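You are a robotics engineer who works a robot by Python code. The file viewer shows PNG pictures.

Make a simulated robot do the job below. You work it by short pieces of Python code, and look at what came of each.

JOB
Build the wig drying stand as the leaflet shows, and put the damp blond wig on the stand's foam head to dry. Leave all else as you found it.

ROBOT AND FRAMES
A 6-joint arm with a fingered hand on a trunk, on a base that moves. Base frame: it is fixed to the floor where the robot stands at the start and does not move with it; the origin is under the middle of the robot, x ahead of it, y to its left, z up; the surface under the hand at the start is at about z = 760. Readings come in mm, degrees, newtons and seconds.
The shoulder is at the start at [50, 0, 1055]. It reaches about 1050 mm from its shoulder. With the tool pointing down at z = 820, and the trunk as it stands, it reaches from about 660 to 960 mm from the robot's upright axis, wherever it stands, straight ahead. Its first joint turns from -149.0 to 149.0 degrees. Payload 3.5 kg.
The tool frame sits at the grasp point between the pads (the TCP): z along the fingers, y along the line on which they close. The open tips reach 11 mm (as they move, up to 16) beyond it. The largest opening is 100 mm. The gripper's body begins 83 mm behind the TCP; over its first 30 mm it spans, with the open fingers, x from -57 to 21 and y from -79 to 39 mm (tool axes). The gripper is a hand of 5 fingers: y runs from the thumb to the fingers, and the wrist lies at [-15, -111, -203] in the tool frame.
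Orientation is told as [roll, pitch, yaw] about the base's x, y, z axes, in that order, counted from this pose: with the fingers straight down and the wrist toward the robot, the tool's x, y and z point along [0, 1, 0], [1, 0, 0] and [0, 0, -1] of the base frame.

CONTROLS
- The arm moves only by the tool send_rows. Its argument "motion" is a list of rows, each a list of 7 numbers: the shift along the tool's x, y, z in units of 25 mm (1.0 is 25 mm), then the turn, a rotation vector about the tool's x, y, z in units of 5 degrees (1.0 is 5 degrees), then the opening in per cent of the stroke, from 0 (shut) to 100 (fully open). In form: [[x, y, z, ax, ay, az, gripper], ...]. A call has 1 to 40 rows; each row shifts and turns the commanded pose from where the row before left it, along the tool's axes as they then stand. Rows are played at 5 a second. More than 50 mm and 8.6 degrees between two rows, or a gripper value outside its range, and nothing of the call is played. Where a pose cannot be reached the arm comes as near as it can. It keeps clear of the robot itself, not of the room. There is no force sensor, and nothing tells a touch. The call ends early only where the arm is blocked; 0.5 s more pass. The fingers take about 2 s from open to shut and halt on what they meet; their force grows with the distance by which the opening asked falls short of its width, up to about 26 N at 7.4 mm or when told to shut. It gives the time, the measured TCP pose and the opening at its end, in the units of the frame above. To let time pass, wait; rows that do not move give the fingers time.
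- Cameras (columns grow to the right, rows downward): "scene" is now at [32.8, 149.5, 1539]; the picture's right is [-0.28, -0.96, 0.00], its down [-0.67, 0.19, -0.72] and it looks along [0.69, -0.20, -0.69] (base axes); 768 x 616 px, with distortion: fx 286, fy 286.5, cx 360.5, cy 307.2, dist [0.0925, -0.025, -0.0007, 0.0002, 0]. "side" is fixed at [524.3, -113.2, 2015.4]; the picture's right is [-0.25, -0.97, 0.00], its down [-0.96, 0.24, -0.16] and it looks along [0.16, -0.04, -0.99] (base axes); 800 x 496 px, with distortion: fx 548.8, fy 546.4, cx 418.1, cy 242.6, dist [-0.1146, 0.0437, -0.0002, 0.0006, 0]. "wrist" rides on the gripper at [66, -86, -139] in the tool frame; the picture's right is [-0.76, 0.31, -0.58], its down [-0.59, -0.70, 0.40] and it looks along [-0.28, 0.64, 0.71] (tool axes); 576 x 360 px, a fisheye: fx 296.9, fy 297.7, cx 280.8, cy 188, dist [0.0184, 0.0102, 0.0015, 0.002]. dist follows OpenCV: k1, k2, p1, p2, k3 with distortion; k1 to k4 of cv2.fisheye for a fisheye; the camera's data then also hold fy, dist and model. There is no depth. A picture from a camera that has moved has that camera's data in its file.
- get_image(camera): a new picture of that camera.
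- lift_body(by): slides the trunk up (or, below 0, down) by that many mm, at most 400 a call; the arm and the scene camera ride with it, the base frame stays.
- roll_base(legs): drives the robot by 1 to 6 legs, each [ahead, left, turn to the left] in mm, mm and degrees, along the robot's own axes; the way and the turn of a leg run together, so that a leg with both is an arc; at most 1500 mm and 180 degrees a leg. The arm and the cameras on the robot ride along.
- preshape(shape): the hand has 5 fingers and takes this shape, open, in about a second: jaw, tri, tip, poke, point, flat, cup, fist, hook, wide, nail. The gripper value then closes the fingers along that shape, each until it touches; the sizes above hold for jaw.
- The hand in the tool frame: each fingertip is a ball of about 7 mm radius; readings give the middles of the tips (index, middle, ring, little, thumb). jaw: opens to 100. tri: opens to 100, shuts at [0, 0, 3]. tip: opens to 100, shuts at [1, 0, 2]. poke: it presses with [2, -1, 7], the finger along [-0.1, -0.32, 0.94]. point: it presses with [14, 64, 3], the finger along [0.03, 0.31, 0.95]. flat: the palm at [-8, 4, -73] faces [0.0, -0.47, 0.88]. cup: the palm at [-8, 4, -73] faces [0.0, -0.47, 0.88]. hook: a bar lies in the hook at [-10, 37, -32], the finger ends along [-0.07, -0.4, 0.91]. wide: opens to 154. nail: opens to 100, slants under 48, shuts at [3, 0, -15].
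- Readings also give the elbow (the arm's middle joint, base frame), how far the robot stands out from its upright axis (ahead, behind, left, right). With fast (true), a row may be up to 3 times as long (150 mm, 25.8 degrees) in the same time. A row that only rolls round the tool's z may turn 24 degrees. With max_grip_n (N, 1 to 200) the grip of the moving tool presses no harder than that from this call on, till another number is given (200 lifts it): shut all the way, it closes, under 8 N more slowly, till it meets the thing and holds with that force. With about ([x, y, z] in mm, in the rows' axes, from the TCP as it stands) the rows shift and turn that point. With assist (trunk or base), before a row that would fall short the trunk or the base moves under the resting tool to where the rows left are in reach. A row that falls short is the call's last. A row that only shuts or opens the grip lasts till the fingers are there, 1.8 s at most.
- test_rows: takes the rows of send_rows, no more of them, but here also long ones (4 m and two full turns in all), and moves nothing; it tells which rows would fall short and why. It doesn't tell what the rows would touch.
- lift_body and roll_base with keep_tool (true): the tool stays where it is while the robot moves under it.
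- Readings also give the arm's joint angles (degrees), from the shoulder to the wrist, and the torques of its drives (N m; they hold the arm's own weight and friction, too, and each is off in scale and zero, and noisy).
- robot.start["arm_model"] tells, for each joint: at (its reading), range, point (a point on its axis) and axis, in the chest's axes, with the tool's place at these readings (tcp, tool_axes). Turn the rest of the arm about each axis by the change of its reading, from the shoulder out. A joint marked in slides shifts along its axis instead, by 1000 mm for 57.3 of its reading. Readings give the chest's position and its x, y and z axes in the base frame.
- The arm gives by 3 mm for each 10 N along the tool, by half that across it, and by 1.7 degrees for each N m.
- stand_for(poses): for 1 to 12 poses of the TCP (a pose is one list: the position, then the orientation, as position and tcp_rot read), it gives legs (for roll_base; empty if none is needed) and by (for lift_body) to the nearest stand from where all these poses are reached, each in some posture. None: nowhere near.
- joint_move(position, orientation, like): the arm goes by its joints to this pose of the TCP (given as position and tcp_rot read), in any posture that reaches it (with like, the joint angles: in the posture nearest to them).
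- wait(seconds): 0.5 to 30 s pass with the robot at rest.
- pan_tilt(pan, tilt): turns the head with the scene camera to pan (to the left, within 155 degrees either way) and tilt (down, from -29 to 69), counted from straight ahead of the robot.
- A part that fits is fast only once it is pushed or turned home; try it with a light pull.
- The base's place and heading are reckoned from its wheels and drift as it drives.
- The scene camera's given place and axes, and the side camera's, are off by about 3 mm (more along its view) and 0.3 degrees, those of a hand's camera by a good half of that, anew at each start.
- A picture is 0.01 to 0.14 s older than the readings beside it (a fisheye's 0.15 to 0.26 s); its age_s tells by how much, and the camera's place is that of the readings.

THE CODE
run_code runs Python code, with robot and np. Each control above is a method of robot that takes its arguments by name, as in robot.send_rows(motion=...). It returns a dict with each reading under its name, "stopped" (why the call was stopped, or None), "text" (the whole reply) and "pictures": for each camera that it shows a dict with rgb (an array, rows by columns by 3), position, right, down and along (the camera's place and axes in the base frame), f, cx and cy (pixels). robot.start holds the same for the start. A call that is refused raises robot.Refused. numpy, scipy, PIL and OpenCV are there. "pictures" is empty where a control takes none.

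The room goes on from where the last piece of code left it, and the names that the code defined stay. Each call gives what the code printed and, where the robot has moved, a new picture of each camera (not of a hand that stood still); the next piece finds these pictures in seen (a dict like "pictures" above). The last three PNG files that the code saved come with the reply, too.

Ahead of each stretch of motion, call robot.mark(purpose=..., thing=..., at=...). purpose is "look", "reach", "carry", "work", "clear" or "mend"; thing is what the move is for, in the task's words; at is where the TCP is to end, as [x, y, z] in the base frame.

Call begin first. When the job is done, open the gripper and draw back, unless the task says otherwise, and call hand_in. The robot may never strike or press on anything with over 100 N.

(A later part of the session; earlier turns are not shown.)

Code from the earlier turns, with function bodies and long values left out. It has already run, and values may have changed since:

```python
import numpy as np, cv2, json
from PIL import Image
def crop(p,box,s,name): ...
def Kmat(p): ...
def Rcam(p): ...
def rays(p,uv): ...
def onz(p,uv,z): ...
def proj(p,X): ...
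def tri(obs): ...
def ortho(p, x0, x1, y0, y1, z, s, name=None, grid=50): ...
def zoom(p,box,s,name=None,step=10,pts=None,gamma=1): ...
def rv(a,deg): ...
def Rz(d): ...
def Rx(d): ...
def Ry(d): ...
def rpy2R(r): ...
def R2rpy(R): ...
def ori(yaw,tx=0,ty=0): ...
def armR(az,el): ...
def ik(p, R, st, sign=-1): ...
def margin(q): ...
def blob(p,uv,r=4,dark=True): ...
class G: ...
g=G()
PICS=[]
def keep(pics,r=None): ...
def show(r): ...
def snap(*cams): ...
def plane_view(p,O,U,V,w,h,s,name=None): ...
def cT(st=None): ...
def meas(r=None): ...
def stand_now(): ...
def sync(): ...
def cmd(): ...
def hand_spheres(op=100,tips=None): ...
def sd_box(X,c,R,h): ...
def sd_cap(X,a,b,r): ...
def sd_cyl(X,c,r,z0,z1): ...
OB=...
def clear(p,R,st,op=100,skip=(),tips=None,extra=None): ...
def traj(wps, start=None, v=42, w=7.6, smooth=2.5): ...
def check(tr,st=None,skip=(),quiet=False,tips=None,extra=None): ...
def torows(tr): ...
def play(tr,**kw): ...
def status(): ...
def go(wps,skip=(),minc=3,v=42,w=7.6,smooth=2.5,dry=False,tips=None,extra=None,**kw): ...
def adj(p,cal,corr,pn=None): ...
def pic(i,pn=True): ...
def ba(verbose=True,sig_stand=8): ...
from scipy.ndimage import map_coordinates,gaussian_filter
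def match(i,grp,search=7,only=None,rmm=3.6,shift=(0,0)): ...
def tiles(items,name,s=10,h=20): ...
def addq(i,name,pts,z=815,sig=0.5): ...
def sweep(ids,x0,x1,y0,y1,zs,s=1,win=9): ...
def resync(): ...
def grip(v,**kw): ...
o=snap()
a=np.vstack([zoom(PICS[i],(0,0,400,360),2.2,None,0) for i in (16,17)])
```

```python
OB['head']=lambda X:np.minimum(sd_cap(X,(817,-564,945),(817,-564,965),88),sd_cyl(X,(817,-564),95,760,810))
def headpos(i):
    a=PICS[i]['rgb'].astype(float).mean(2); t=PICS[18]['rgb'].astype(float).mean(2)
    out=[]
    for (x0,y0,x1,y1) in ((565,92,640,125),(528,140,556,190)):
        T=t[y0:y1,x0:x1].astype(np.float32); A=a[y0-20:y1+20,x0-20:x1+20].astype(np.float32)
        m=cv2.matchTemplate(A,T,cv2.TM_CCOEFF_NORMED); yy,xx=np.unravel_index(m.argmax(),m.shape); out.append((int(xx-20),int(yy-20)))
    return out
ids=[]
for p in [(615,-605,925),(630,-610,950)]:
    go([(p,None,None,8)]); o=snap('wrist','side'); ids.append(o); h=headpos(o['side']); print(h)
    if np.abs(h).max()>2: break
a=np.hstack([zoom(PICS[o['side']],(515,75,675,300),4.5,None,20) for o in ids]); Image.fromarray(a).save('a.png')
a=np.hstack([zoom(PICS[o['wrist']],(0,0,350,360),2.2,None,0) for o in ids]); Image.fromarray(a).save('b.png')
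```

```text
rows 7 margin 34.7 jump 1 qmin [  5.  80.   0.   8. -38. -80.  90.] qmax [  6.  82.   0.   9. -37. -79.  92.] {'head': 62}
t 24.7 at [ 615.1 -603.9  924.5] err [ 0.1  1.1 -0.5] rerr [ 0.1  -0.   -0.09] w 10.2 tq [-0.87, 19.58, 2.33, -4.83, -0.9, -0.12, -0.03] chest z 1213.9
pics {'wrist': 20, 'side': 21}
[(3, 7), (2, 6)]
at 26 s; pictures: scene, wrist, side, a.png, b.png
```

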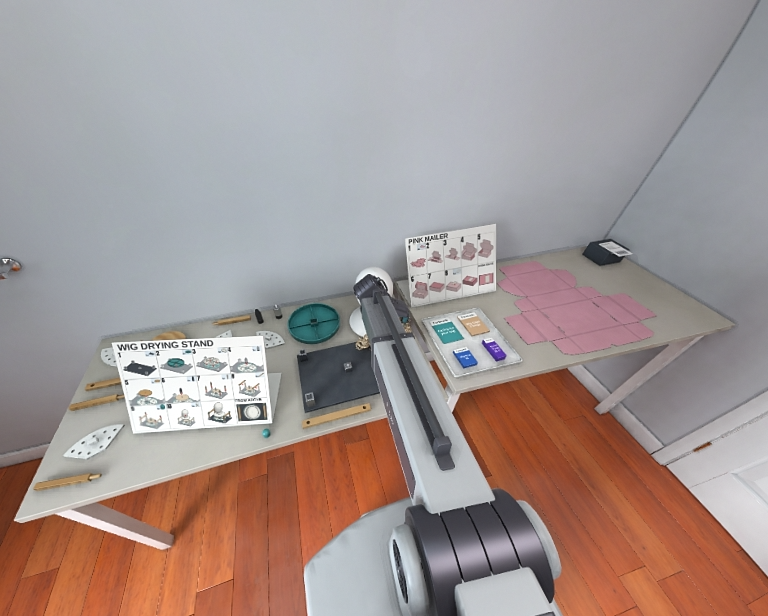

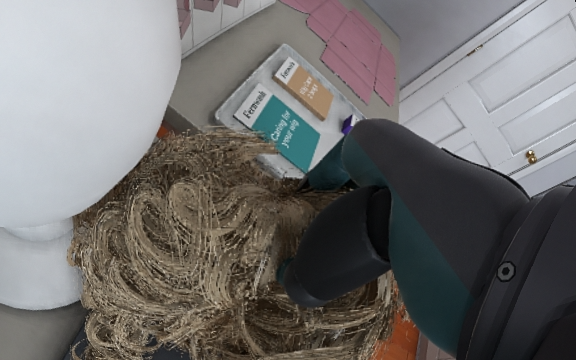

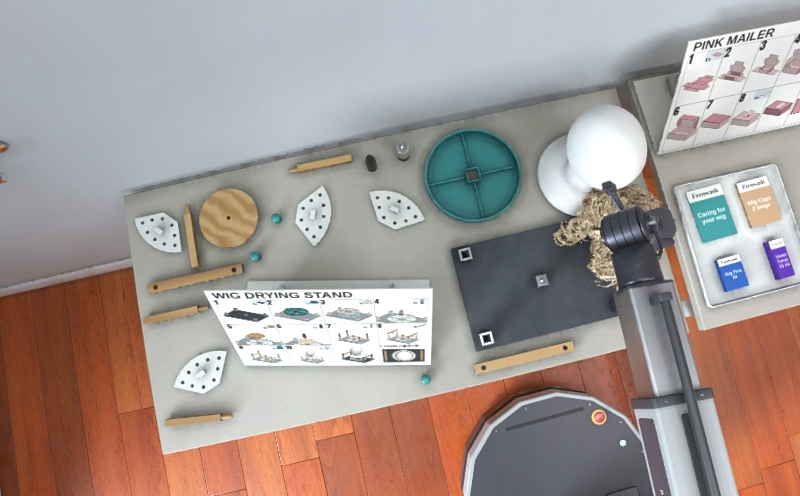

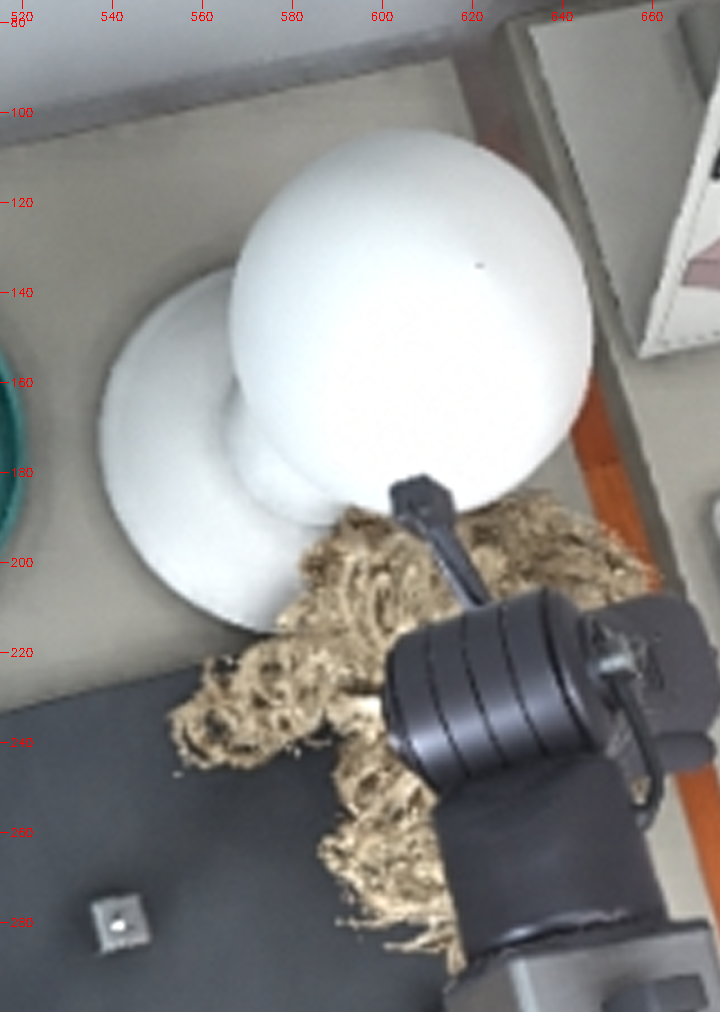

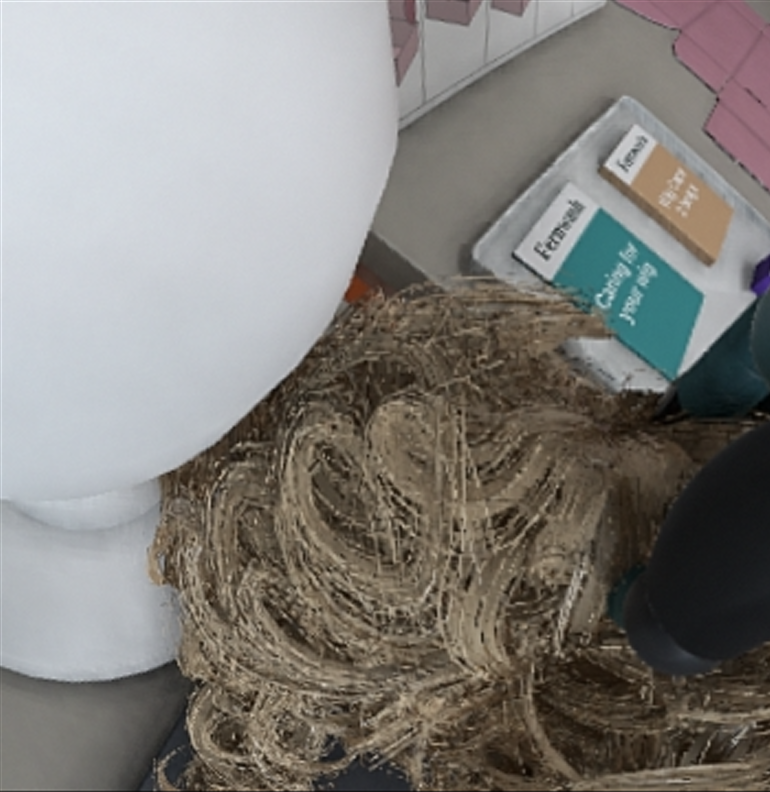

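```python
OB['head']=lambda X:np.minimum(sd_cap(X,(800,-567,945),(800,-567,965),88),sd_cyl(X,(800,-567),95,760,810))
ids=[]
for p in [(620,-620,945),(622,-635,965)]:
    go([(p,None,None,8)]); o=snap('wrist','side'); ids.append(o); h=np.array(headpos(o['side'])); print(h.tolist())
    if np.abs(h[0]-h[1]*1.2).max()>3: break
a=np.hstack([zoom(PICS[o['side']],(515,75,675,300),4.5,None,20) for o in ids]); Image.fromarray(a).save('a.png')
a=np.hstack([zoom(PICS[o['wrist']],(0,0,350,360),2.2,None,0) for o in ids]); Image.fromarray(a).save('b.png')
```

```text
rows 6 margin 34.0 jump 1 qmin [  6.  82.   0.   9. -37. -81.  88.] qmax [  7.  84.   0.   9. -37. -80.  90.] {'head': 50}
t 27.5 at [ 619.7 -619.1  945.2] err [-0.3  0.9  0.2] rerr [ 0.1  -0.   -0.09] w 10.2 tq [-0.71, 19.31, 2.28, -3.5, -0.93, -0.01, -0.04] chest z 1213.9
pics {'wrist': 22, 'side': 23}
[[7, -3], [6, 5]]
at 29 s; pictures: scene, wrist, side, a.png, b.png
```

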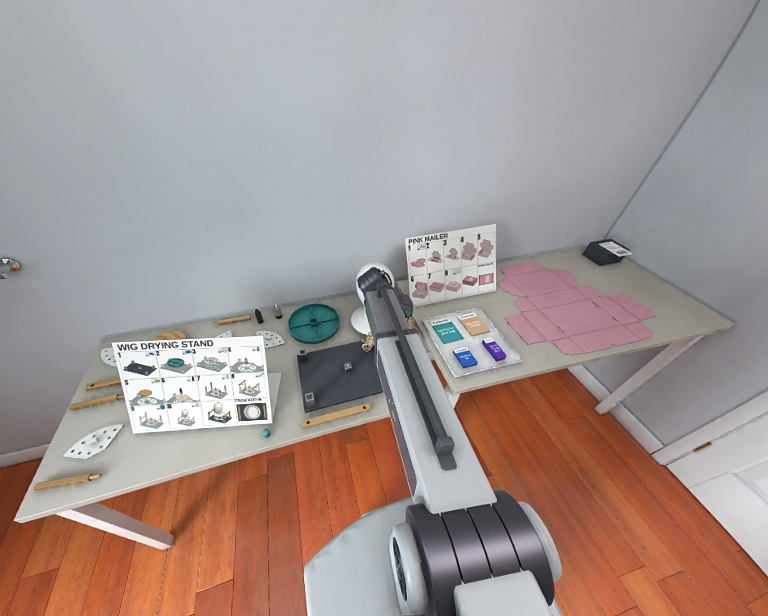

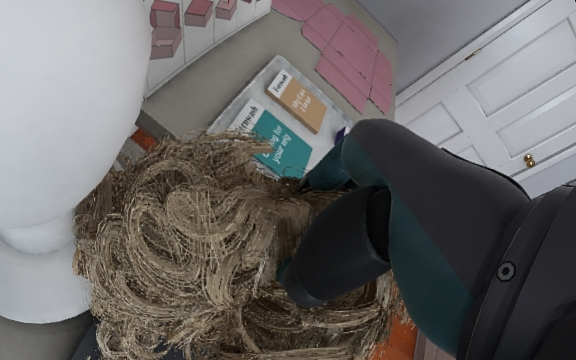

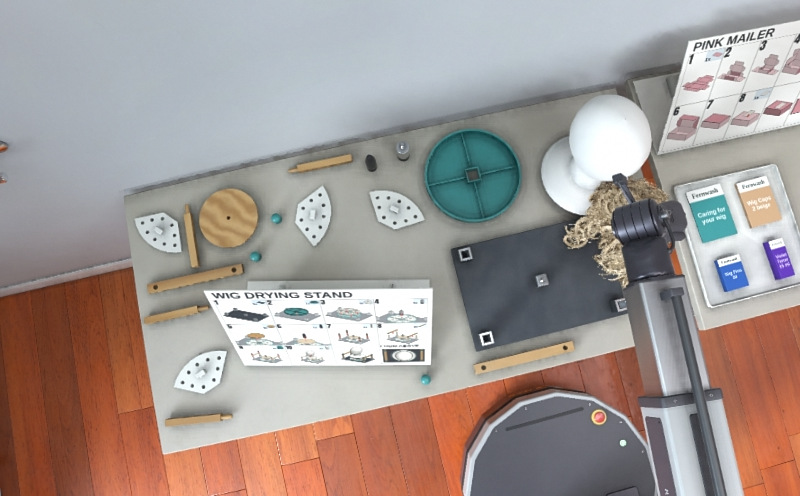

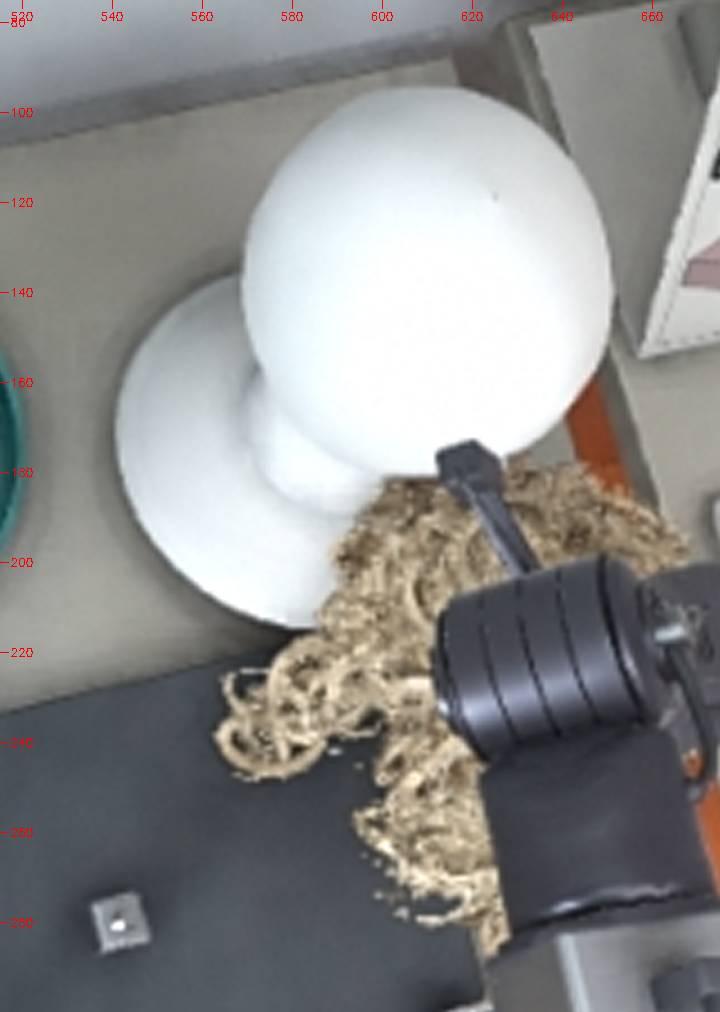

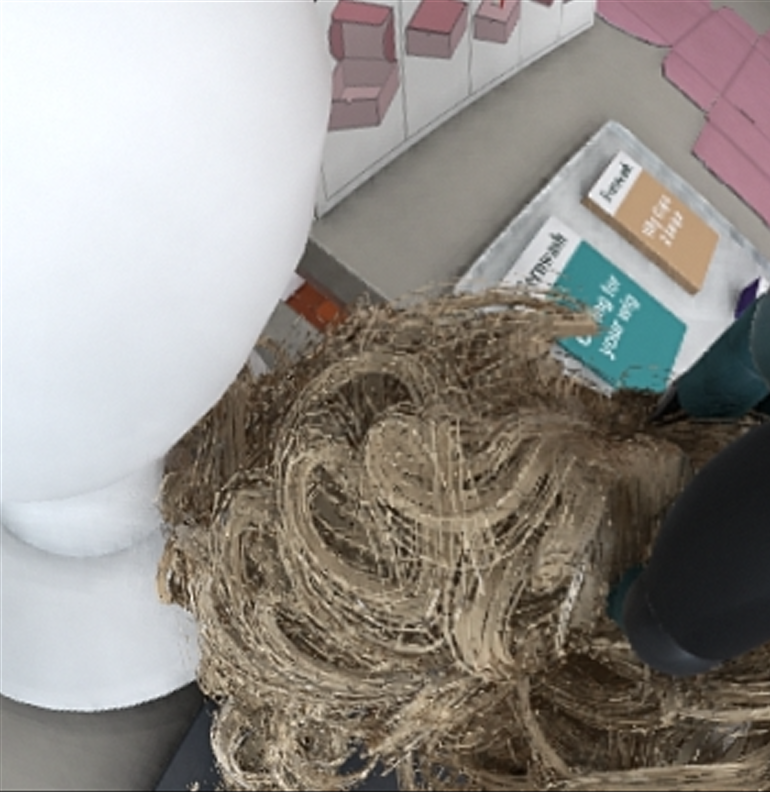

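```python
robot.mark(purpose='mend',thing='wig lock caught at the foam head',at=[560,-595,860])
go([((610,-612,920),None,None,8),((580,-600,885),None,None,10),((565,-595,860),None,None,10)]); o=snap(); print(headpos(o['side']))
zoom(PICS[o['side']],(515,75,695,330),4.5,'a.png',20); zoom(PICS[o['wrist']],(0,0,350,360),3,'b.png',0)
```

```text
rows 14 margin 34.1 jump 1 qmin [  5.  75.   0.   6. -38. -81.  88.] qmax [  7.  84.   0.   9. -37. -75.  95.] {'head': 50}
t 32.9 at [ 566.4 -593.9  860.9] err [1.4 1.1 0.9] rerr [ 0.1  -0.1   0.01] w 10.2 tq [-0.97, 16.08, 2.41, -7.8, -0.66, -0.19, -0.03] chest z 1213.9
pics {'wrist': 24, 'side': 25, 'scene': 26}
[(7, 1), (6, 6)]
at 33 s; pictures: scene, wrist, side, a.png, b.png
```

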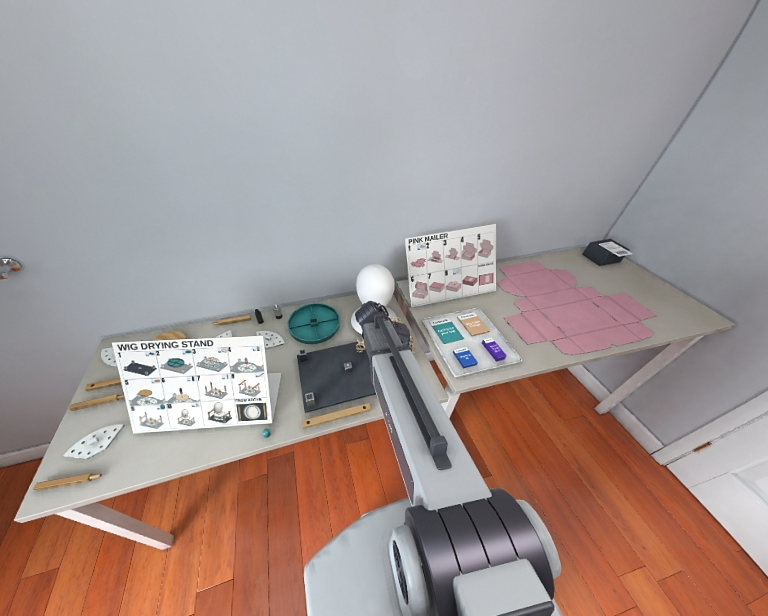

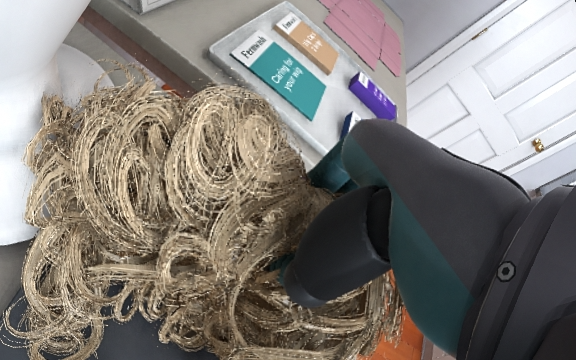

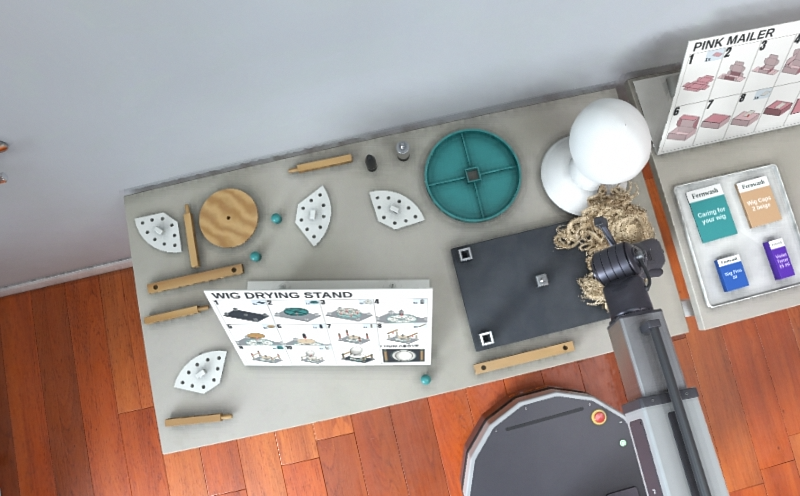

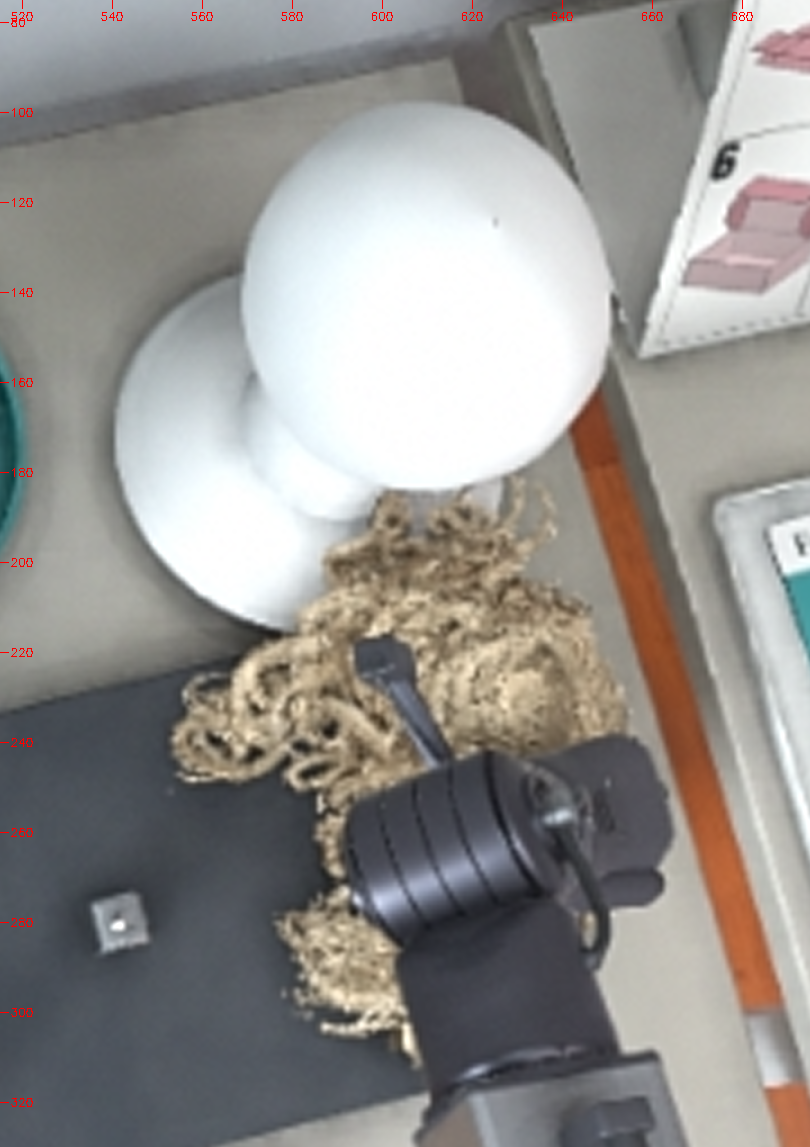

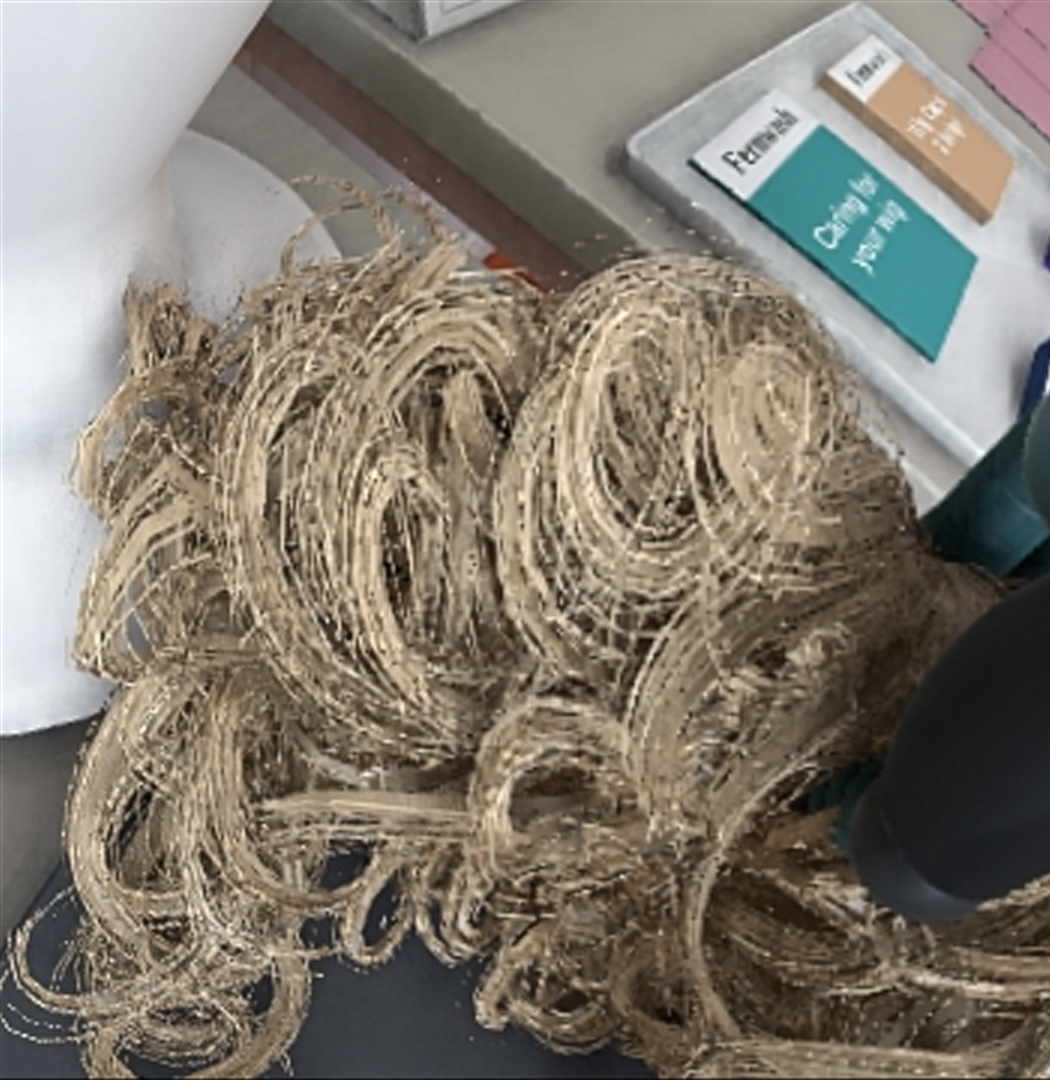

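```python
def fitcirc(X):
    X=np.array(X)[:,:2]; A=np.c_[2*X,np.ones(len(X))]; s=np.linalg.lstsq(A,(X**2).sum(1),rcond=None)[0]; return s[:2],np.sqrt(s[2]+s[:2]@s[:2])
print('dot0',tri([(pic(4),(613,117)),(pic(7),(371.3,77.3))]))
for z in (760,780): print(z,fitcirc(onz(pic(4),[(559,121),(545,127.5),(535,141),(531.3,157),(534,175),(541,187)],z)), fitcirc(onz(pic(25),[(568,136),(553,143),(543,158),(540.7,172),(545,190),(558,205),(576,214),(626.5,184)],z)))
zoom(PICS[7],(170,110,310,260),7,'a.png',20)
zoom(PICS[10],(0,20,200,240),5,'b.png',20)
a=np.hstack([ortho(pic(i),640,940,-700,-440,768,3) for i in (4,25)]); Image.fromarray(a).save('c.png')
```

```text
dot0 (array([ 827.09, -578.96, 1033.2 ]), array([0.35, 0.35]))
760 (array([ 825.53, -582.79]), np.float64(108.60424945568218)) (array([ 790.06, -593.3 ]), np.float64(104.07514906972555))
780 (array([ 820.73, -575.27]), np.float64(106.87113511710945)) (array([ 785.82, -585.61]), np.float64(102.41431043686545))
at 33 s; pictures: a.png, b.png, c.png
```

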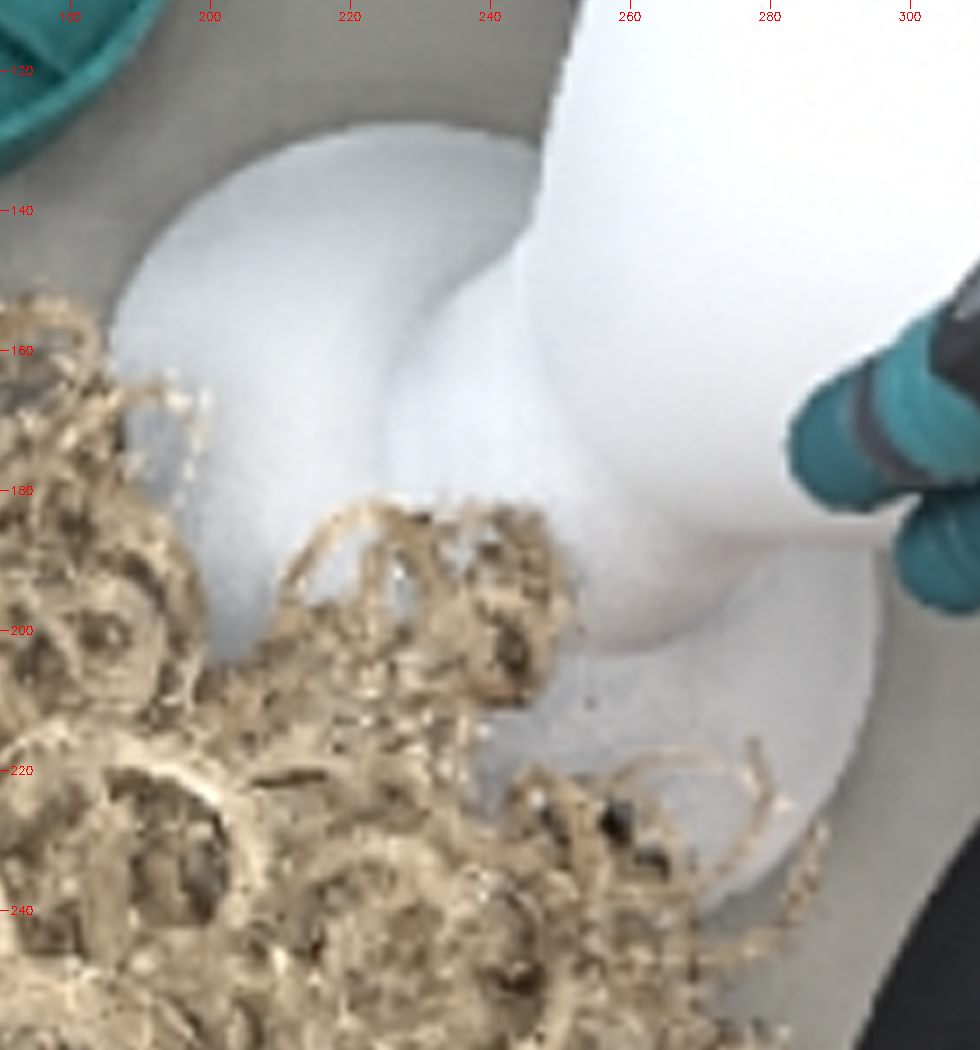

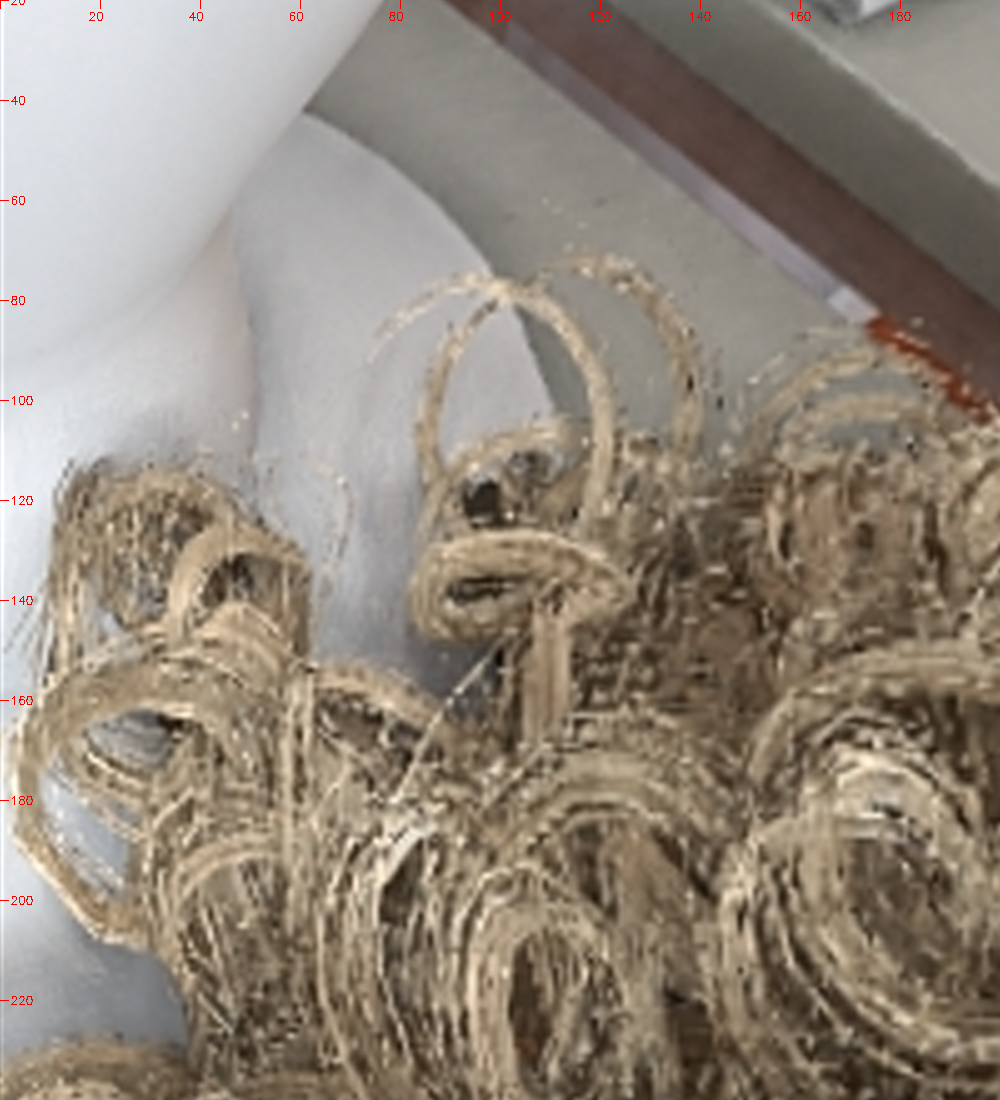

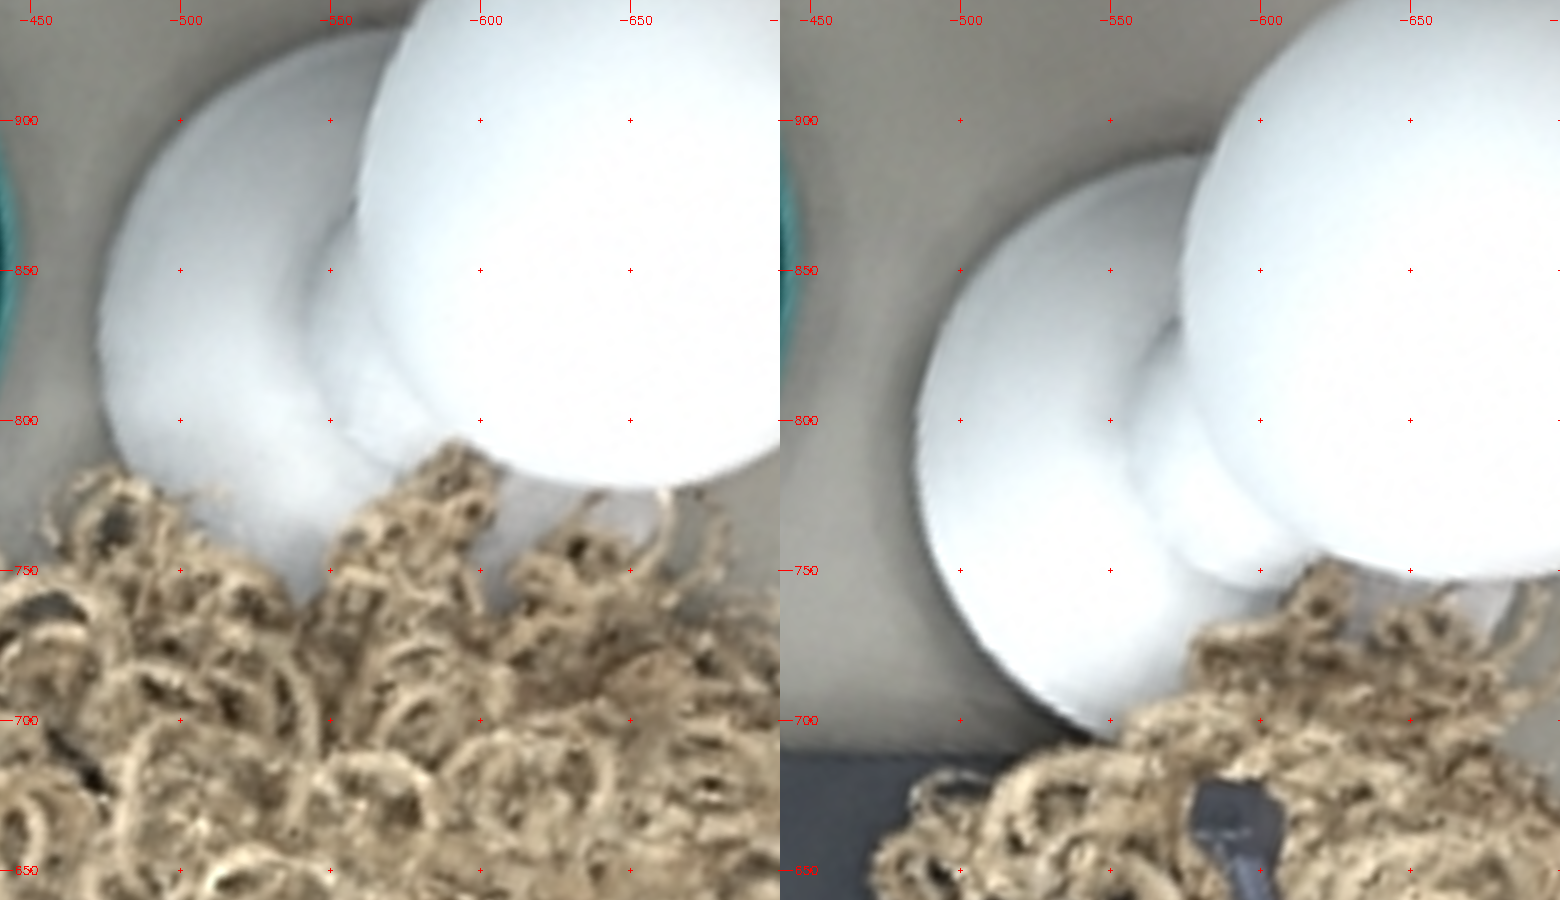

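```python
OB['head']=lambda X:np.minimum(sd_cap(X,(795,-590,945),(795,-590,965),88),sd_cyl(X,(788,-590),104,760,800))
def headdot(i):
    a=PICS[i]['rgb'].astype(float).mean(2); d=gaussian_filter(a,2.5)-gaussian_filter(a,0.7); w=cv2.erode((gaussian_filter(a,1.5)>190).astype(np.uint8),np.ones((11,11)))
    d=(d*w)[85:175,570:660]; y,x=np.unravel_index(d.argmax(),d.shape); return int(x+570),int(y+85)
print([headdot(i) for i in (4,18,21,23,25)])
ids=[]
for p in [(550,-578,845),(533,-566,838)]:
    go([(p,None,None,7)]); o=snap('wrist','side'); ids.append(o); h=np.array(headpos(o['side'])); print(h.tolist(),headdot(o['side']))
    if abs(h[0,1]-h[1,1]*1.2)>9: break
a=np.hstack([zoom(PICS[o['side']],(515,75,675,300),4.5,None,20) for o in ids]); Image.fromarray(a).save('a.png')
a=np.hstack([zoom(PICS[o['wrist']],(0,0,350,360),2.2,None,0) for o in ids]); Image.fromarray(a).save('b.png')
```

```text
[(613, 117), (618, 127), (622, 134), (625, 118), (625, 124)]
rows 7 margin 33.9 jump 1 qmin [  4.  73.   0.   6. -39. -75.  95.] qmax [  5.  75.   0.   6. -38. -75.  97.] {}
t 34.6 at [ 549.7 -576.8  845.2] err [-0.3  1.2  0.2] rerr [ 0.1  -0.2  -0.09] w 10.2 tq [-0.56, 15.82, 2.29, -8.68, -0.61, -0.25, -0.07] chest z 1213.9
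pics {'wrist': 27, 'side': 28}
[[6, 0], [6, 6]] (625, 124)
rows 6 margin 29.0 jump 0 qmin [  2.  72.   0.   5. -39. -75.  97.] qmax [  3.  73.   0.   6. -39. -74.  99.] {}
t 36.5 at [ 533.3 -564.1  838.2] err [0.3 1.9 0.2] rerr [ 0.1  -0.2  -0.09] w 10.2 tq [-1.06, 14.82, 2.34, -9.63, -0.58, -0.38, -0.07] chest z 1213.9
pics {'wrist': 29, 'side': 30}
[[6, 3], [6, 8]] (624, 127)
at 37 s; pictures: scene, wrist, side, a.png, b.png
```

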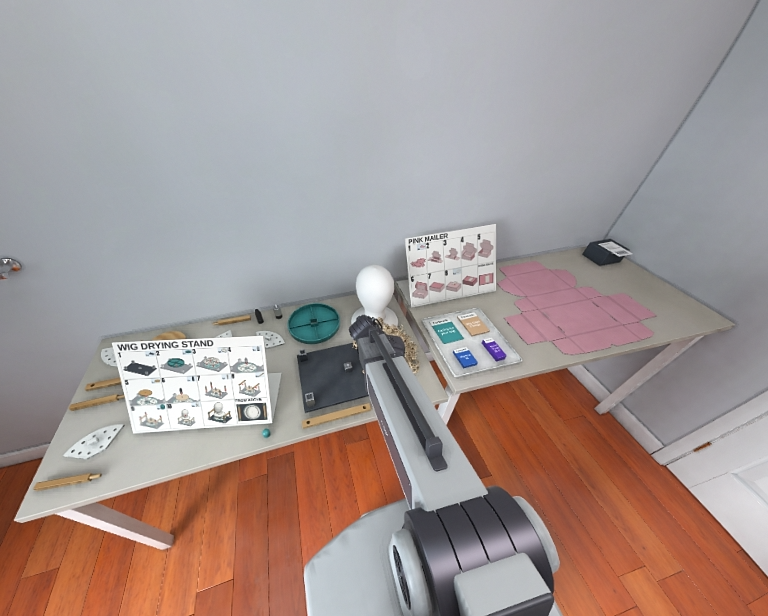

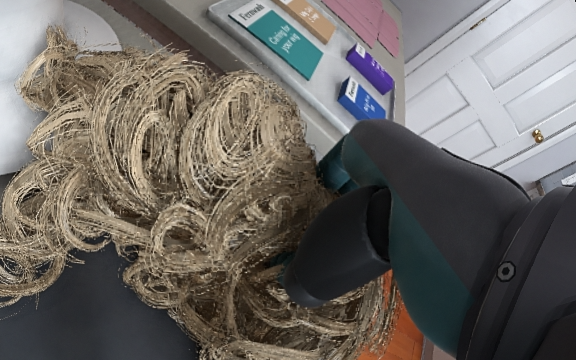

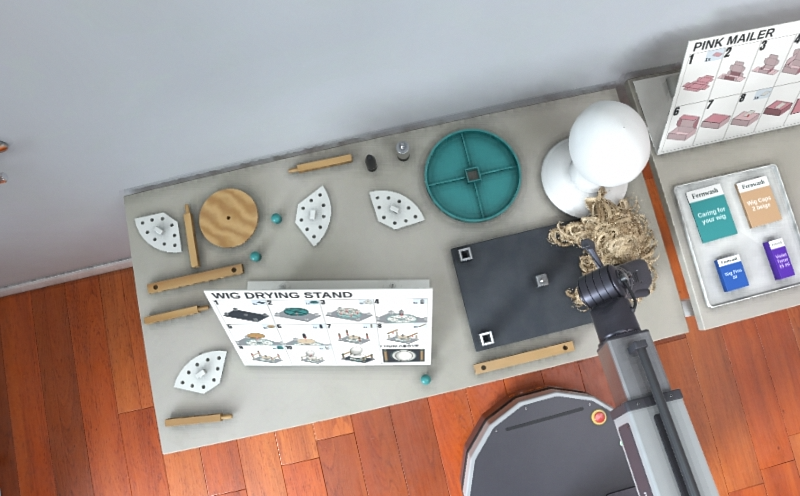

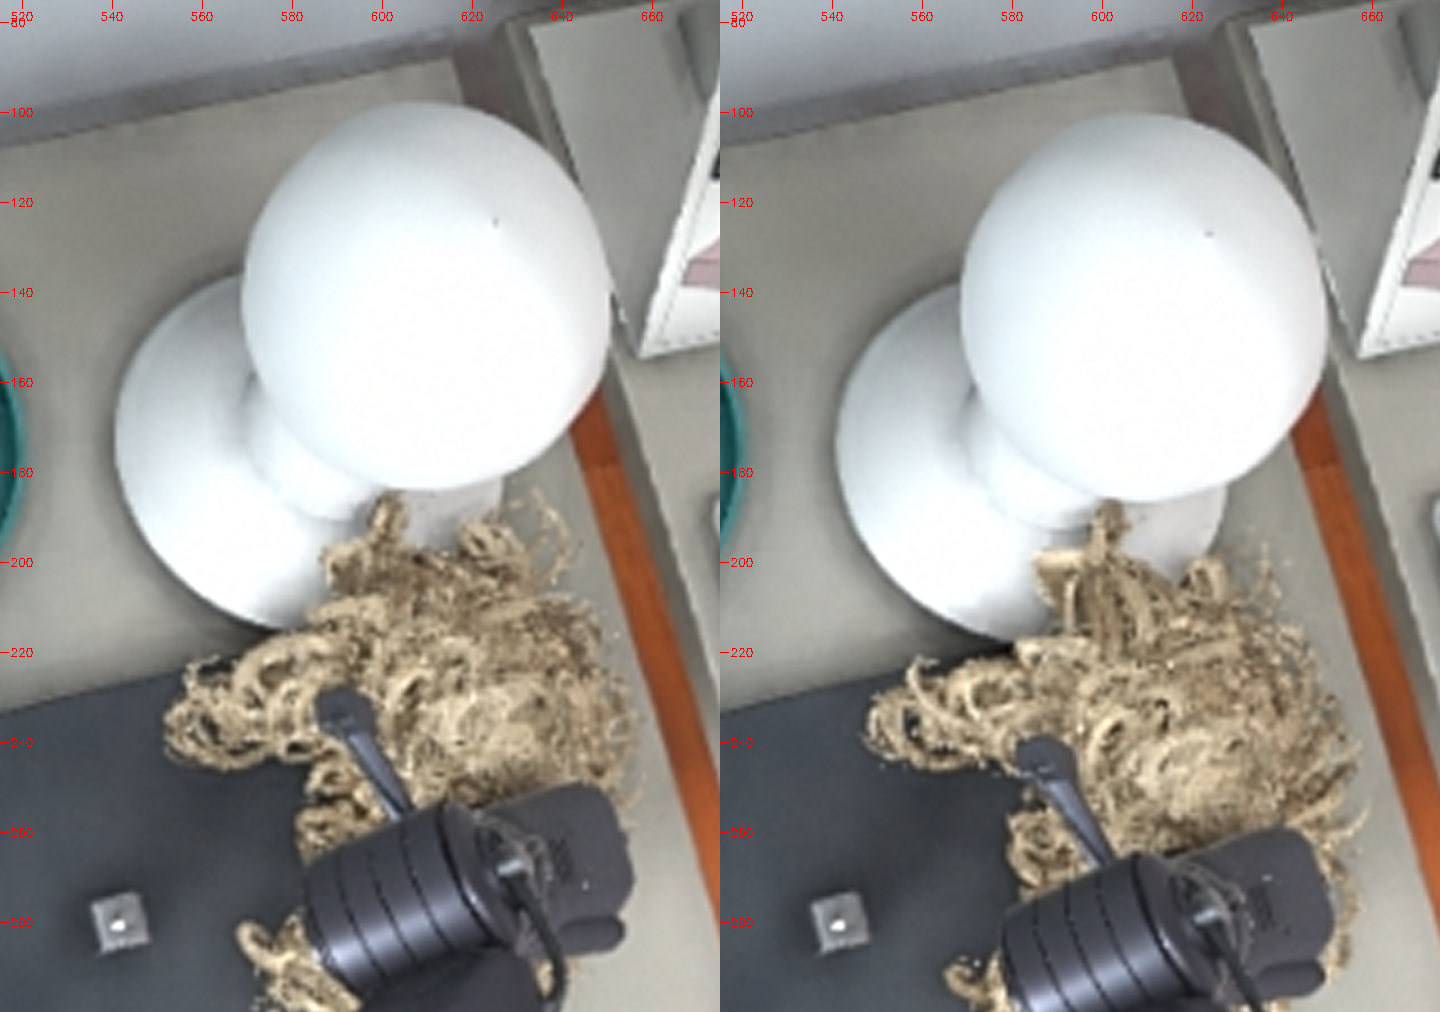

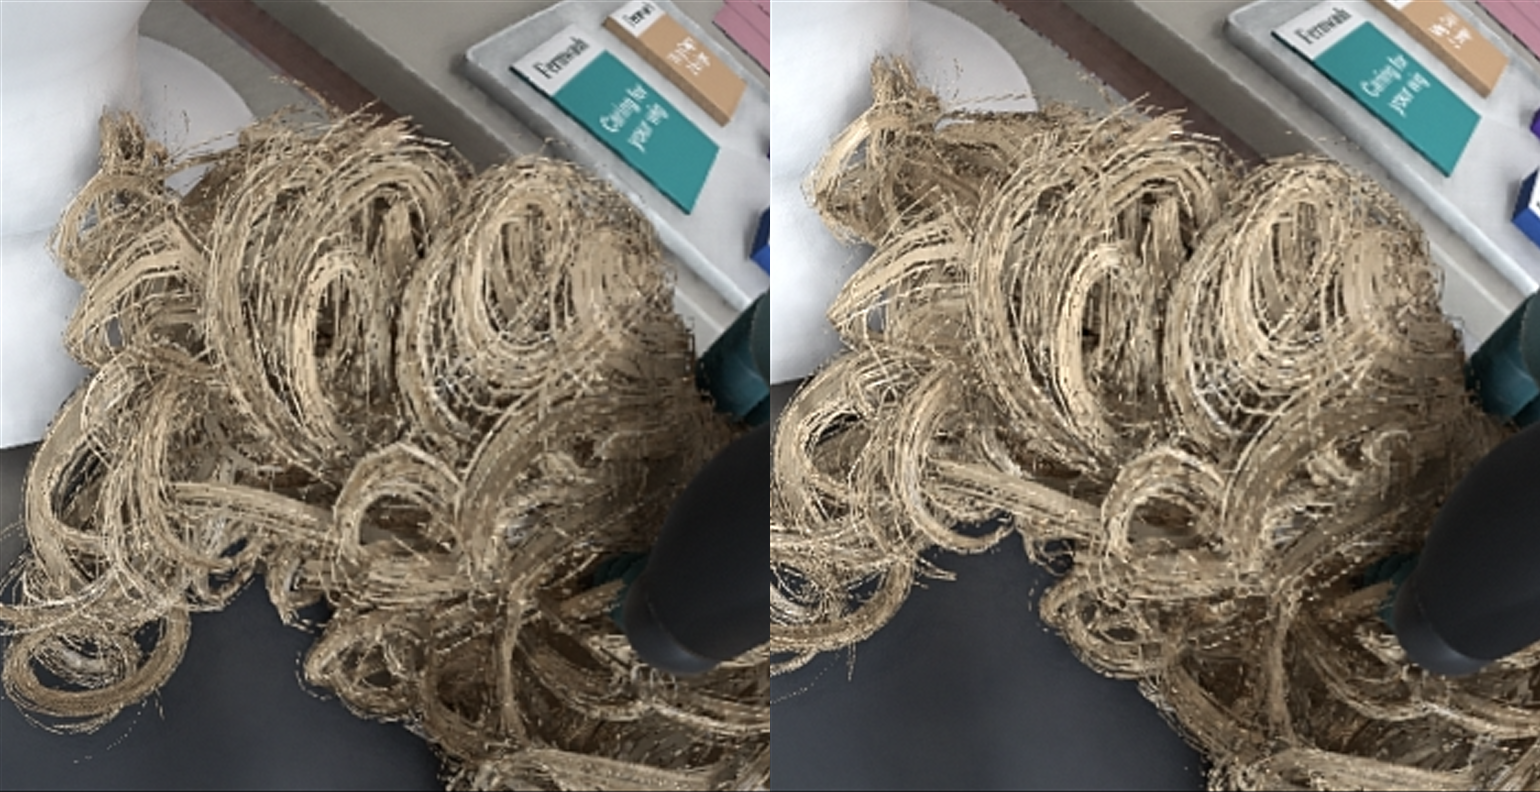

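```python
print(tri([(pic(30),(601.5,187.5)),(pic(29),(56,29))]))
ids=[]
for p in [(523,-561,833),(513,-557,831),(503,-552,831)]:
    go([(p,None,None,5)]); o=snap('wrist','side'); ids.append(o); h=np.array(headpos(o['side'])); d=headdot(o['side']); print(h.tolist(),d)
    if d[1]>150: break
a=np.hstack([zoom(PICS[o['side']],(530,90,660,270),4,None,20) for o in ids]); Image.fromarray(a).save('a.png')
a=np.hstack([zoom(PICS[o['wrist']],(0,0,200,260),2.6,None,0) for o in ids]); Image.fromarray(a).save('b.png')
```

```text
(array([ 733.24, -597.95,  830.31]), array([2.78, 2.78]))
rows 5 margin 26.3 jump 0 qmin [  2.  71.   0.   5. -39. -74.  99.] qmax [  2.  72.   0.   5. -39. -74. 100.] {'table': 66}
t 37.8 at [ 523.2 -560.4  831.9] err [ 0.2  0.6 -1.1] rerr [ 0.1  -0.1   0.01] w 10.2 tq [-0.62, 14.66, 2.41, -9.96, -0.49, -0.46, -0.11] chest z 1213.9
pics {'wrist': 31, 'side': 32}
[[7, 5], [7, 10]] (624, 129)
rows 5 margin 23.3 jump 0 qmin [  2.  71.   0.   4. -39. -74. 100.] qmax [  2.  71.   0.   4. -39. -74. 100.] {'table': 64}
t 39.1 at [ 512.4 -554.7  831.2] err [-0.6  2.3  0.2] rerr [ 0.1  -0.1   0.01] w 10.1 tq [-0.72, 13.59, 2.38, -11.55, -0.43, -0.82, -0.13] chest z 1213.9
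pics {'wrist': 33, 'side': 34}
[[7, 5], [7, 10]] (624, 129)
rows 5 margin 20.1 jump 0 qmin [  1.  71.   0.   3. -39. -74. 100.] qmax [  1.  71.   0.   4. -39. -74. 101.] {'table': 64}
t 40.3 at [ 504.7 -552.1  832. ] err [ 1.7 -0.1  1. ] rerr [ 0.1  -0.2   0.01] w 10.1 tq [-1.08, 12.35, 2.3, -14.04, -0.28, -1.31, -0.15] chest z 1213.9
pics {'wrist': 35, 'side': 36}
[[7, 5], [7, 10]] (624, 129)
at 40 s; pictures: scene, wrist, side, a.png, b.png
```

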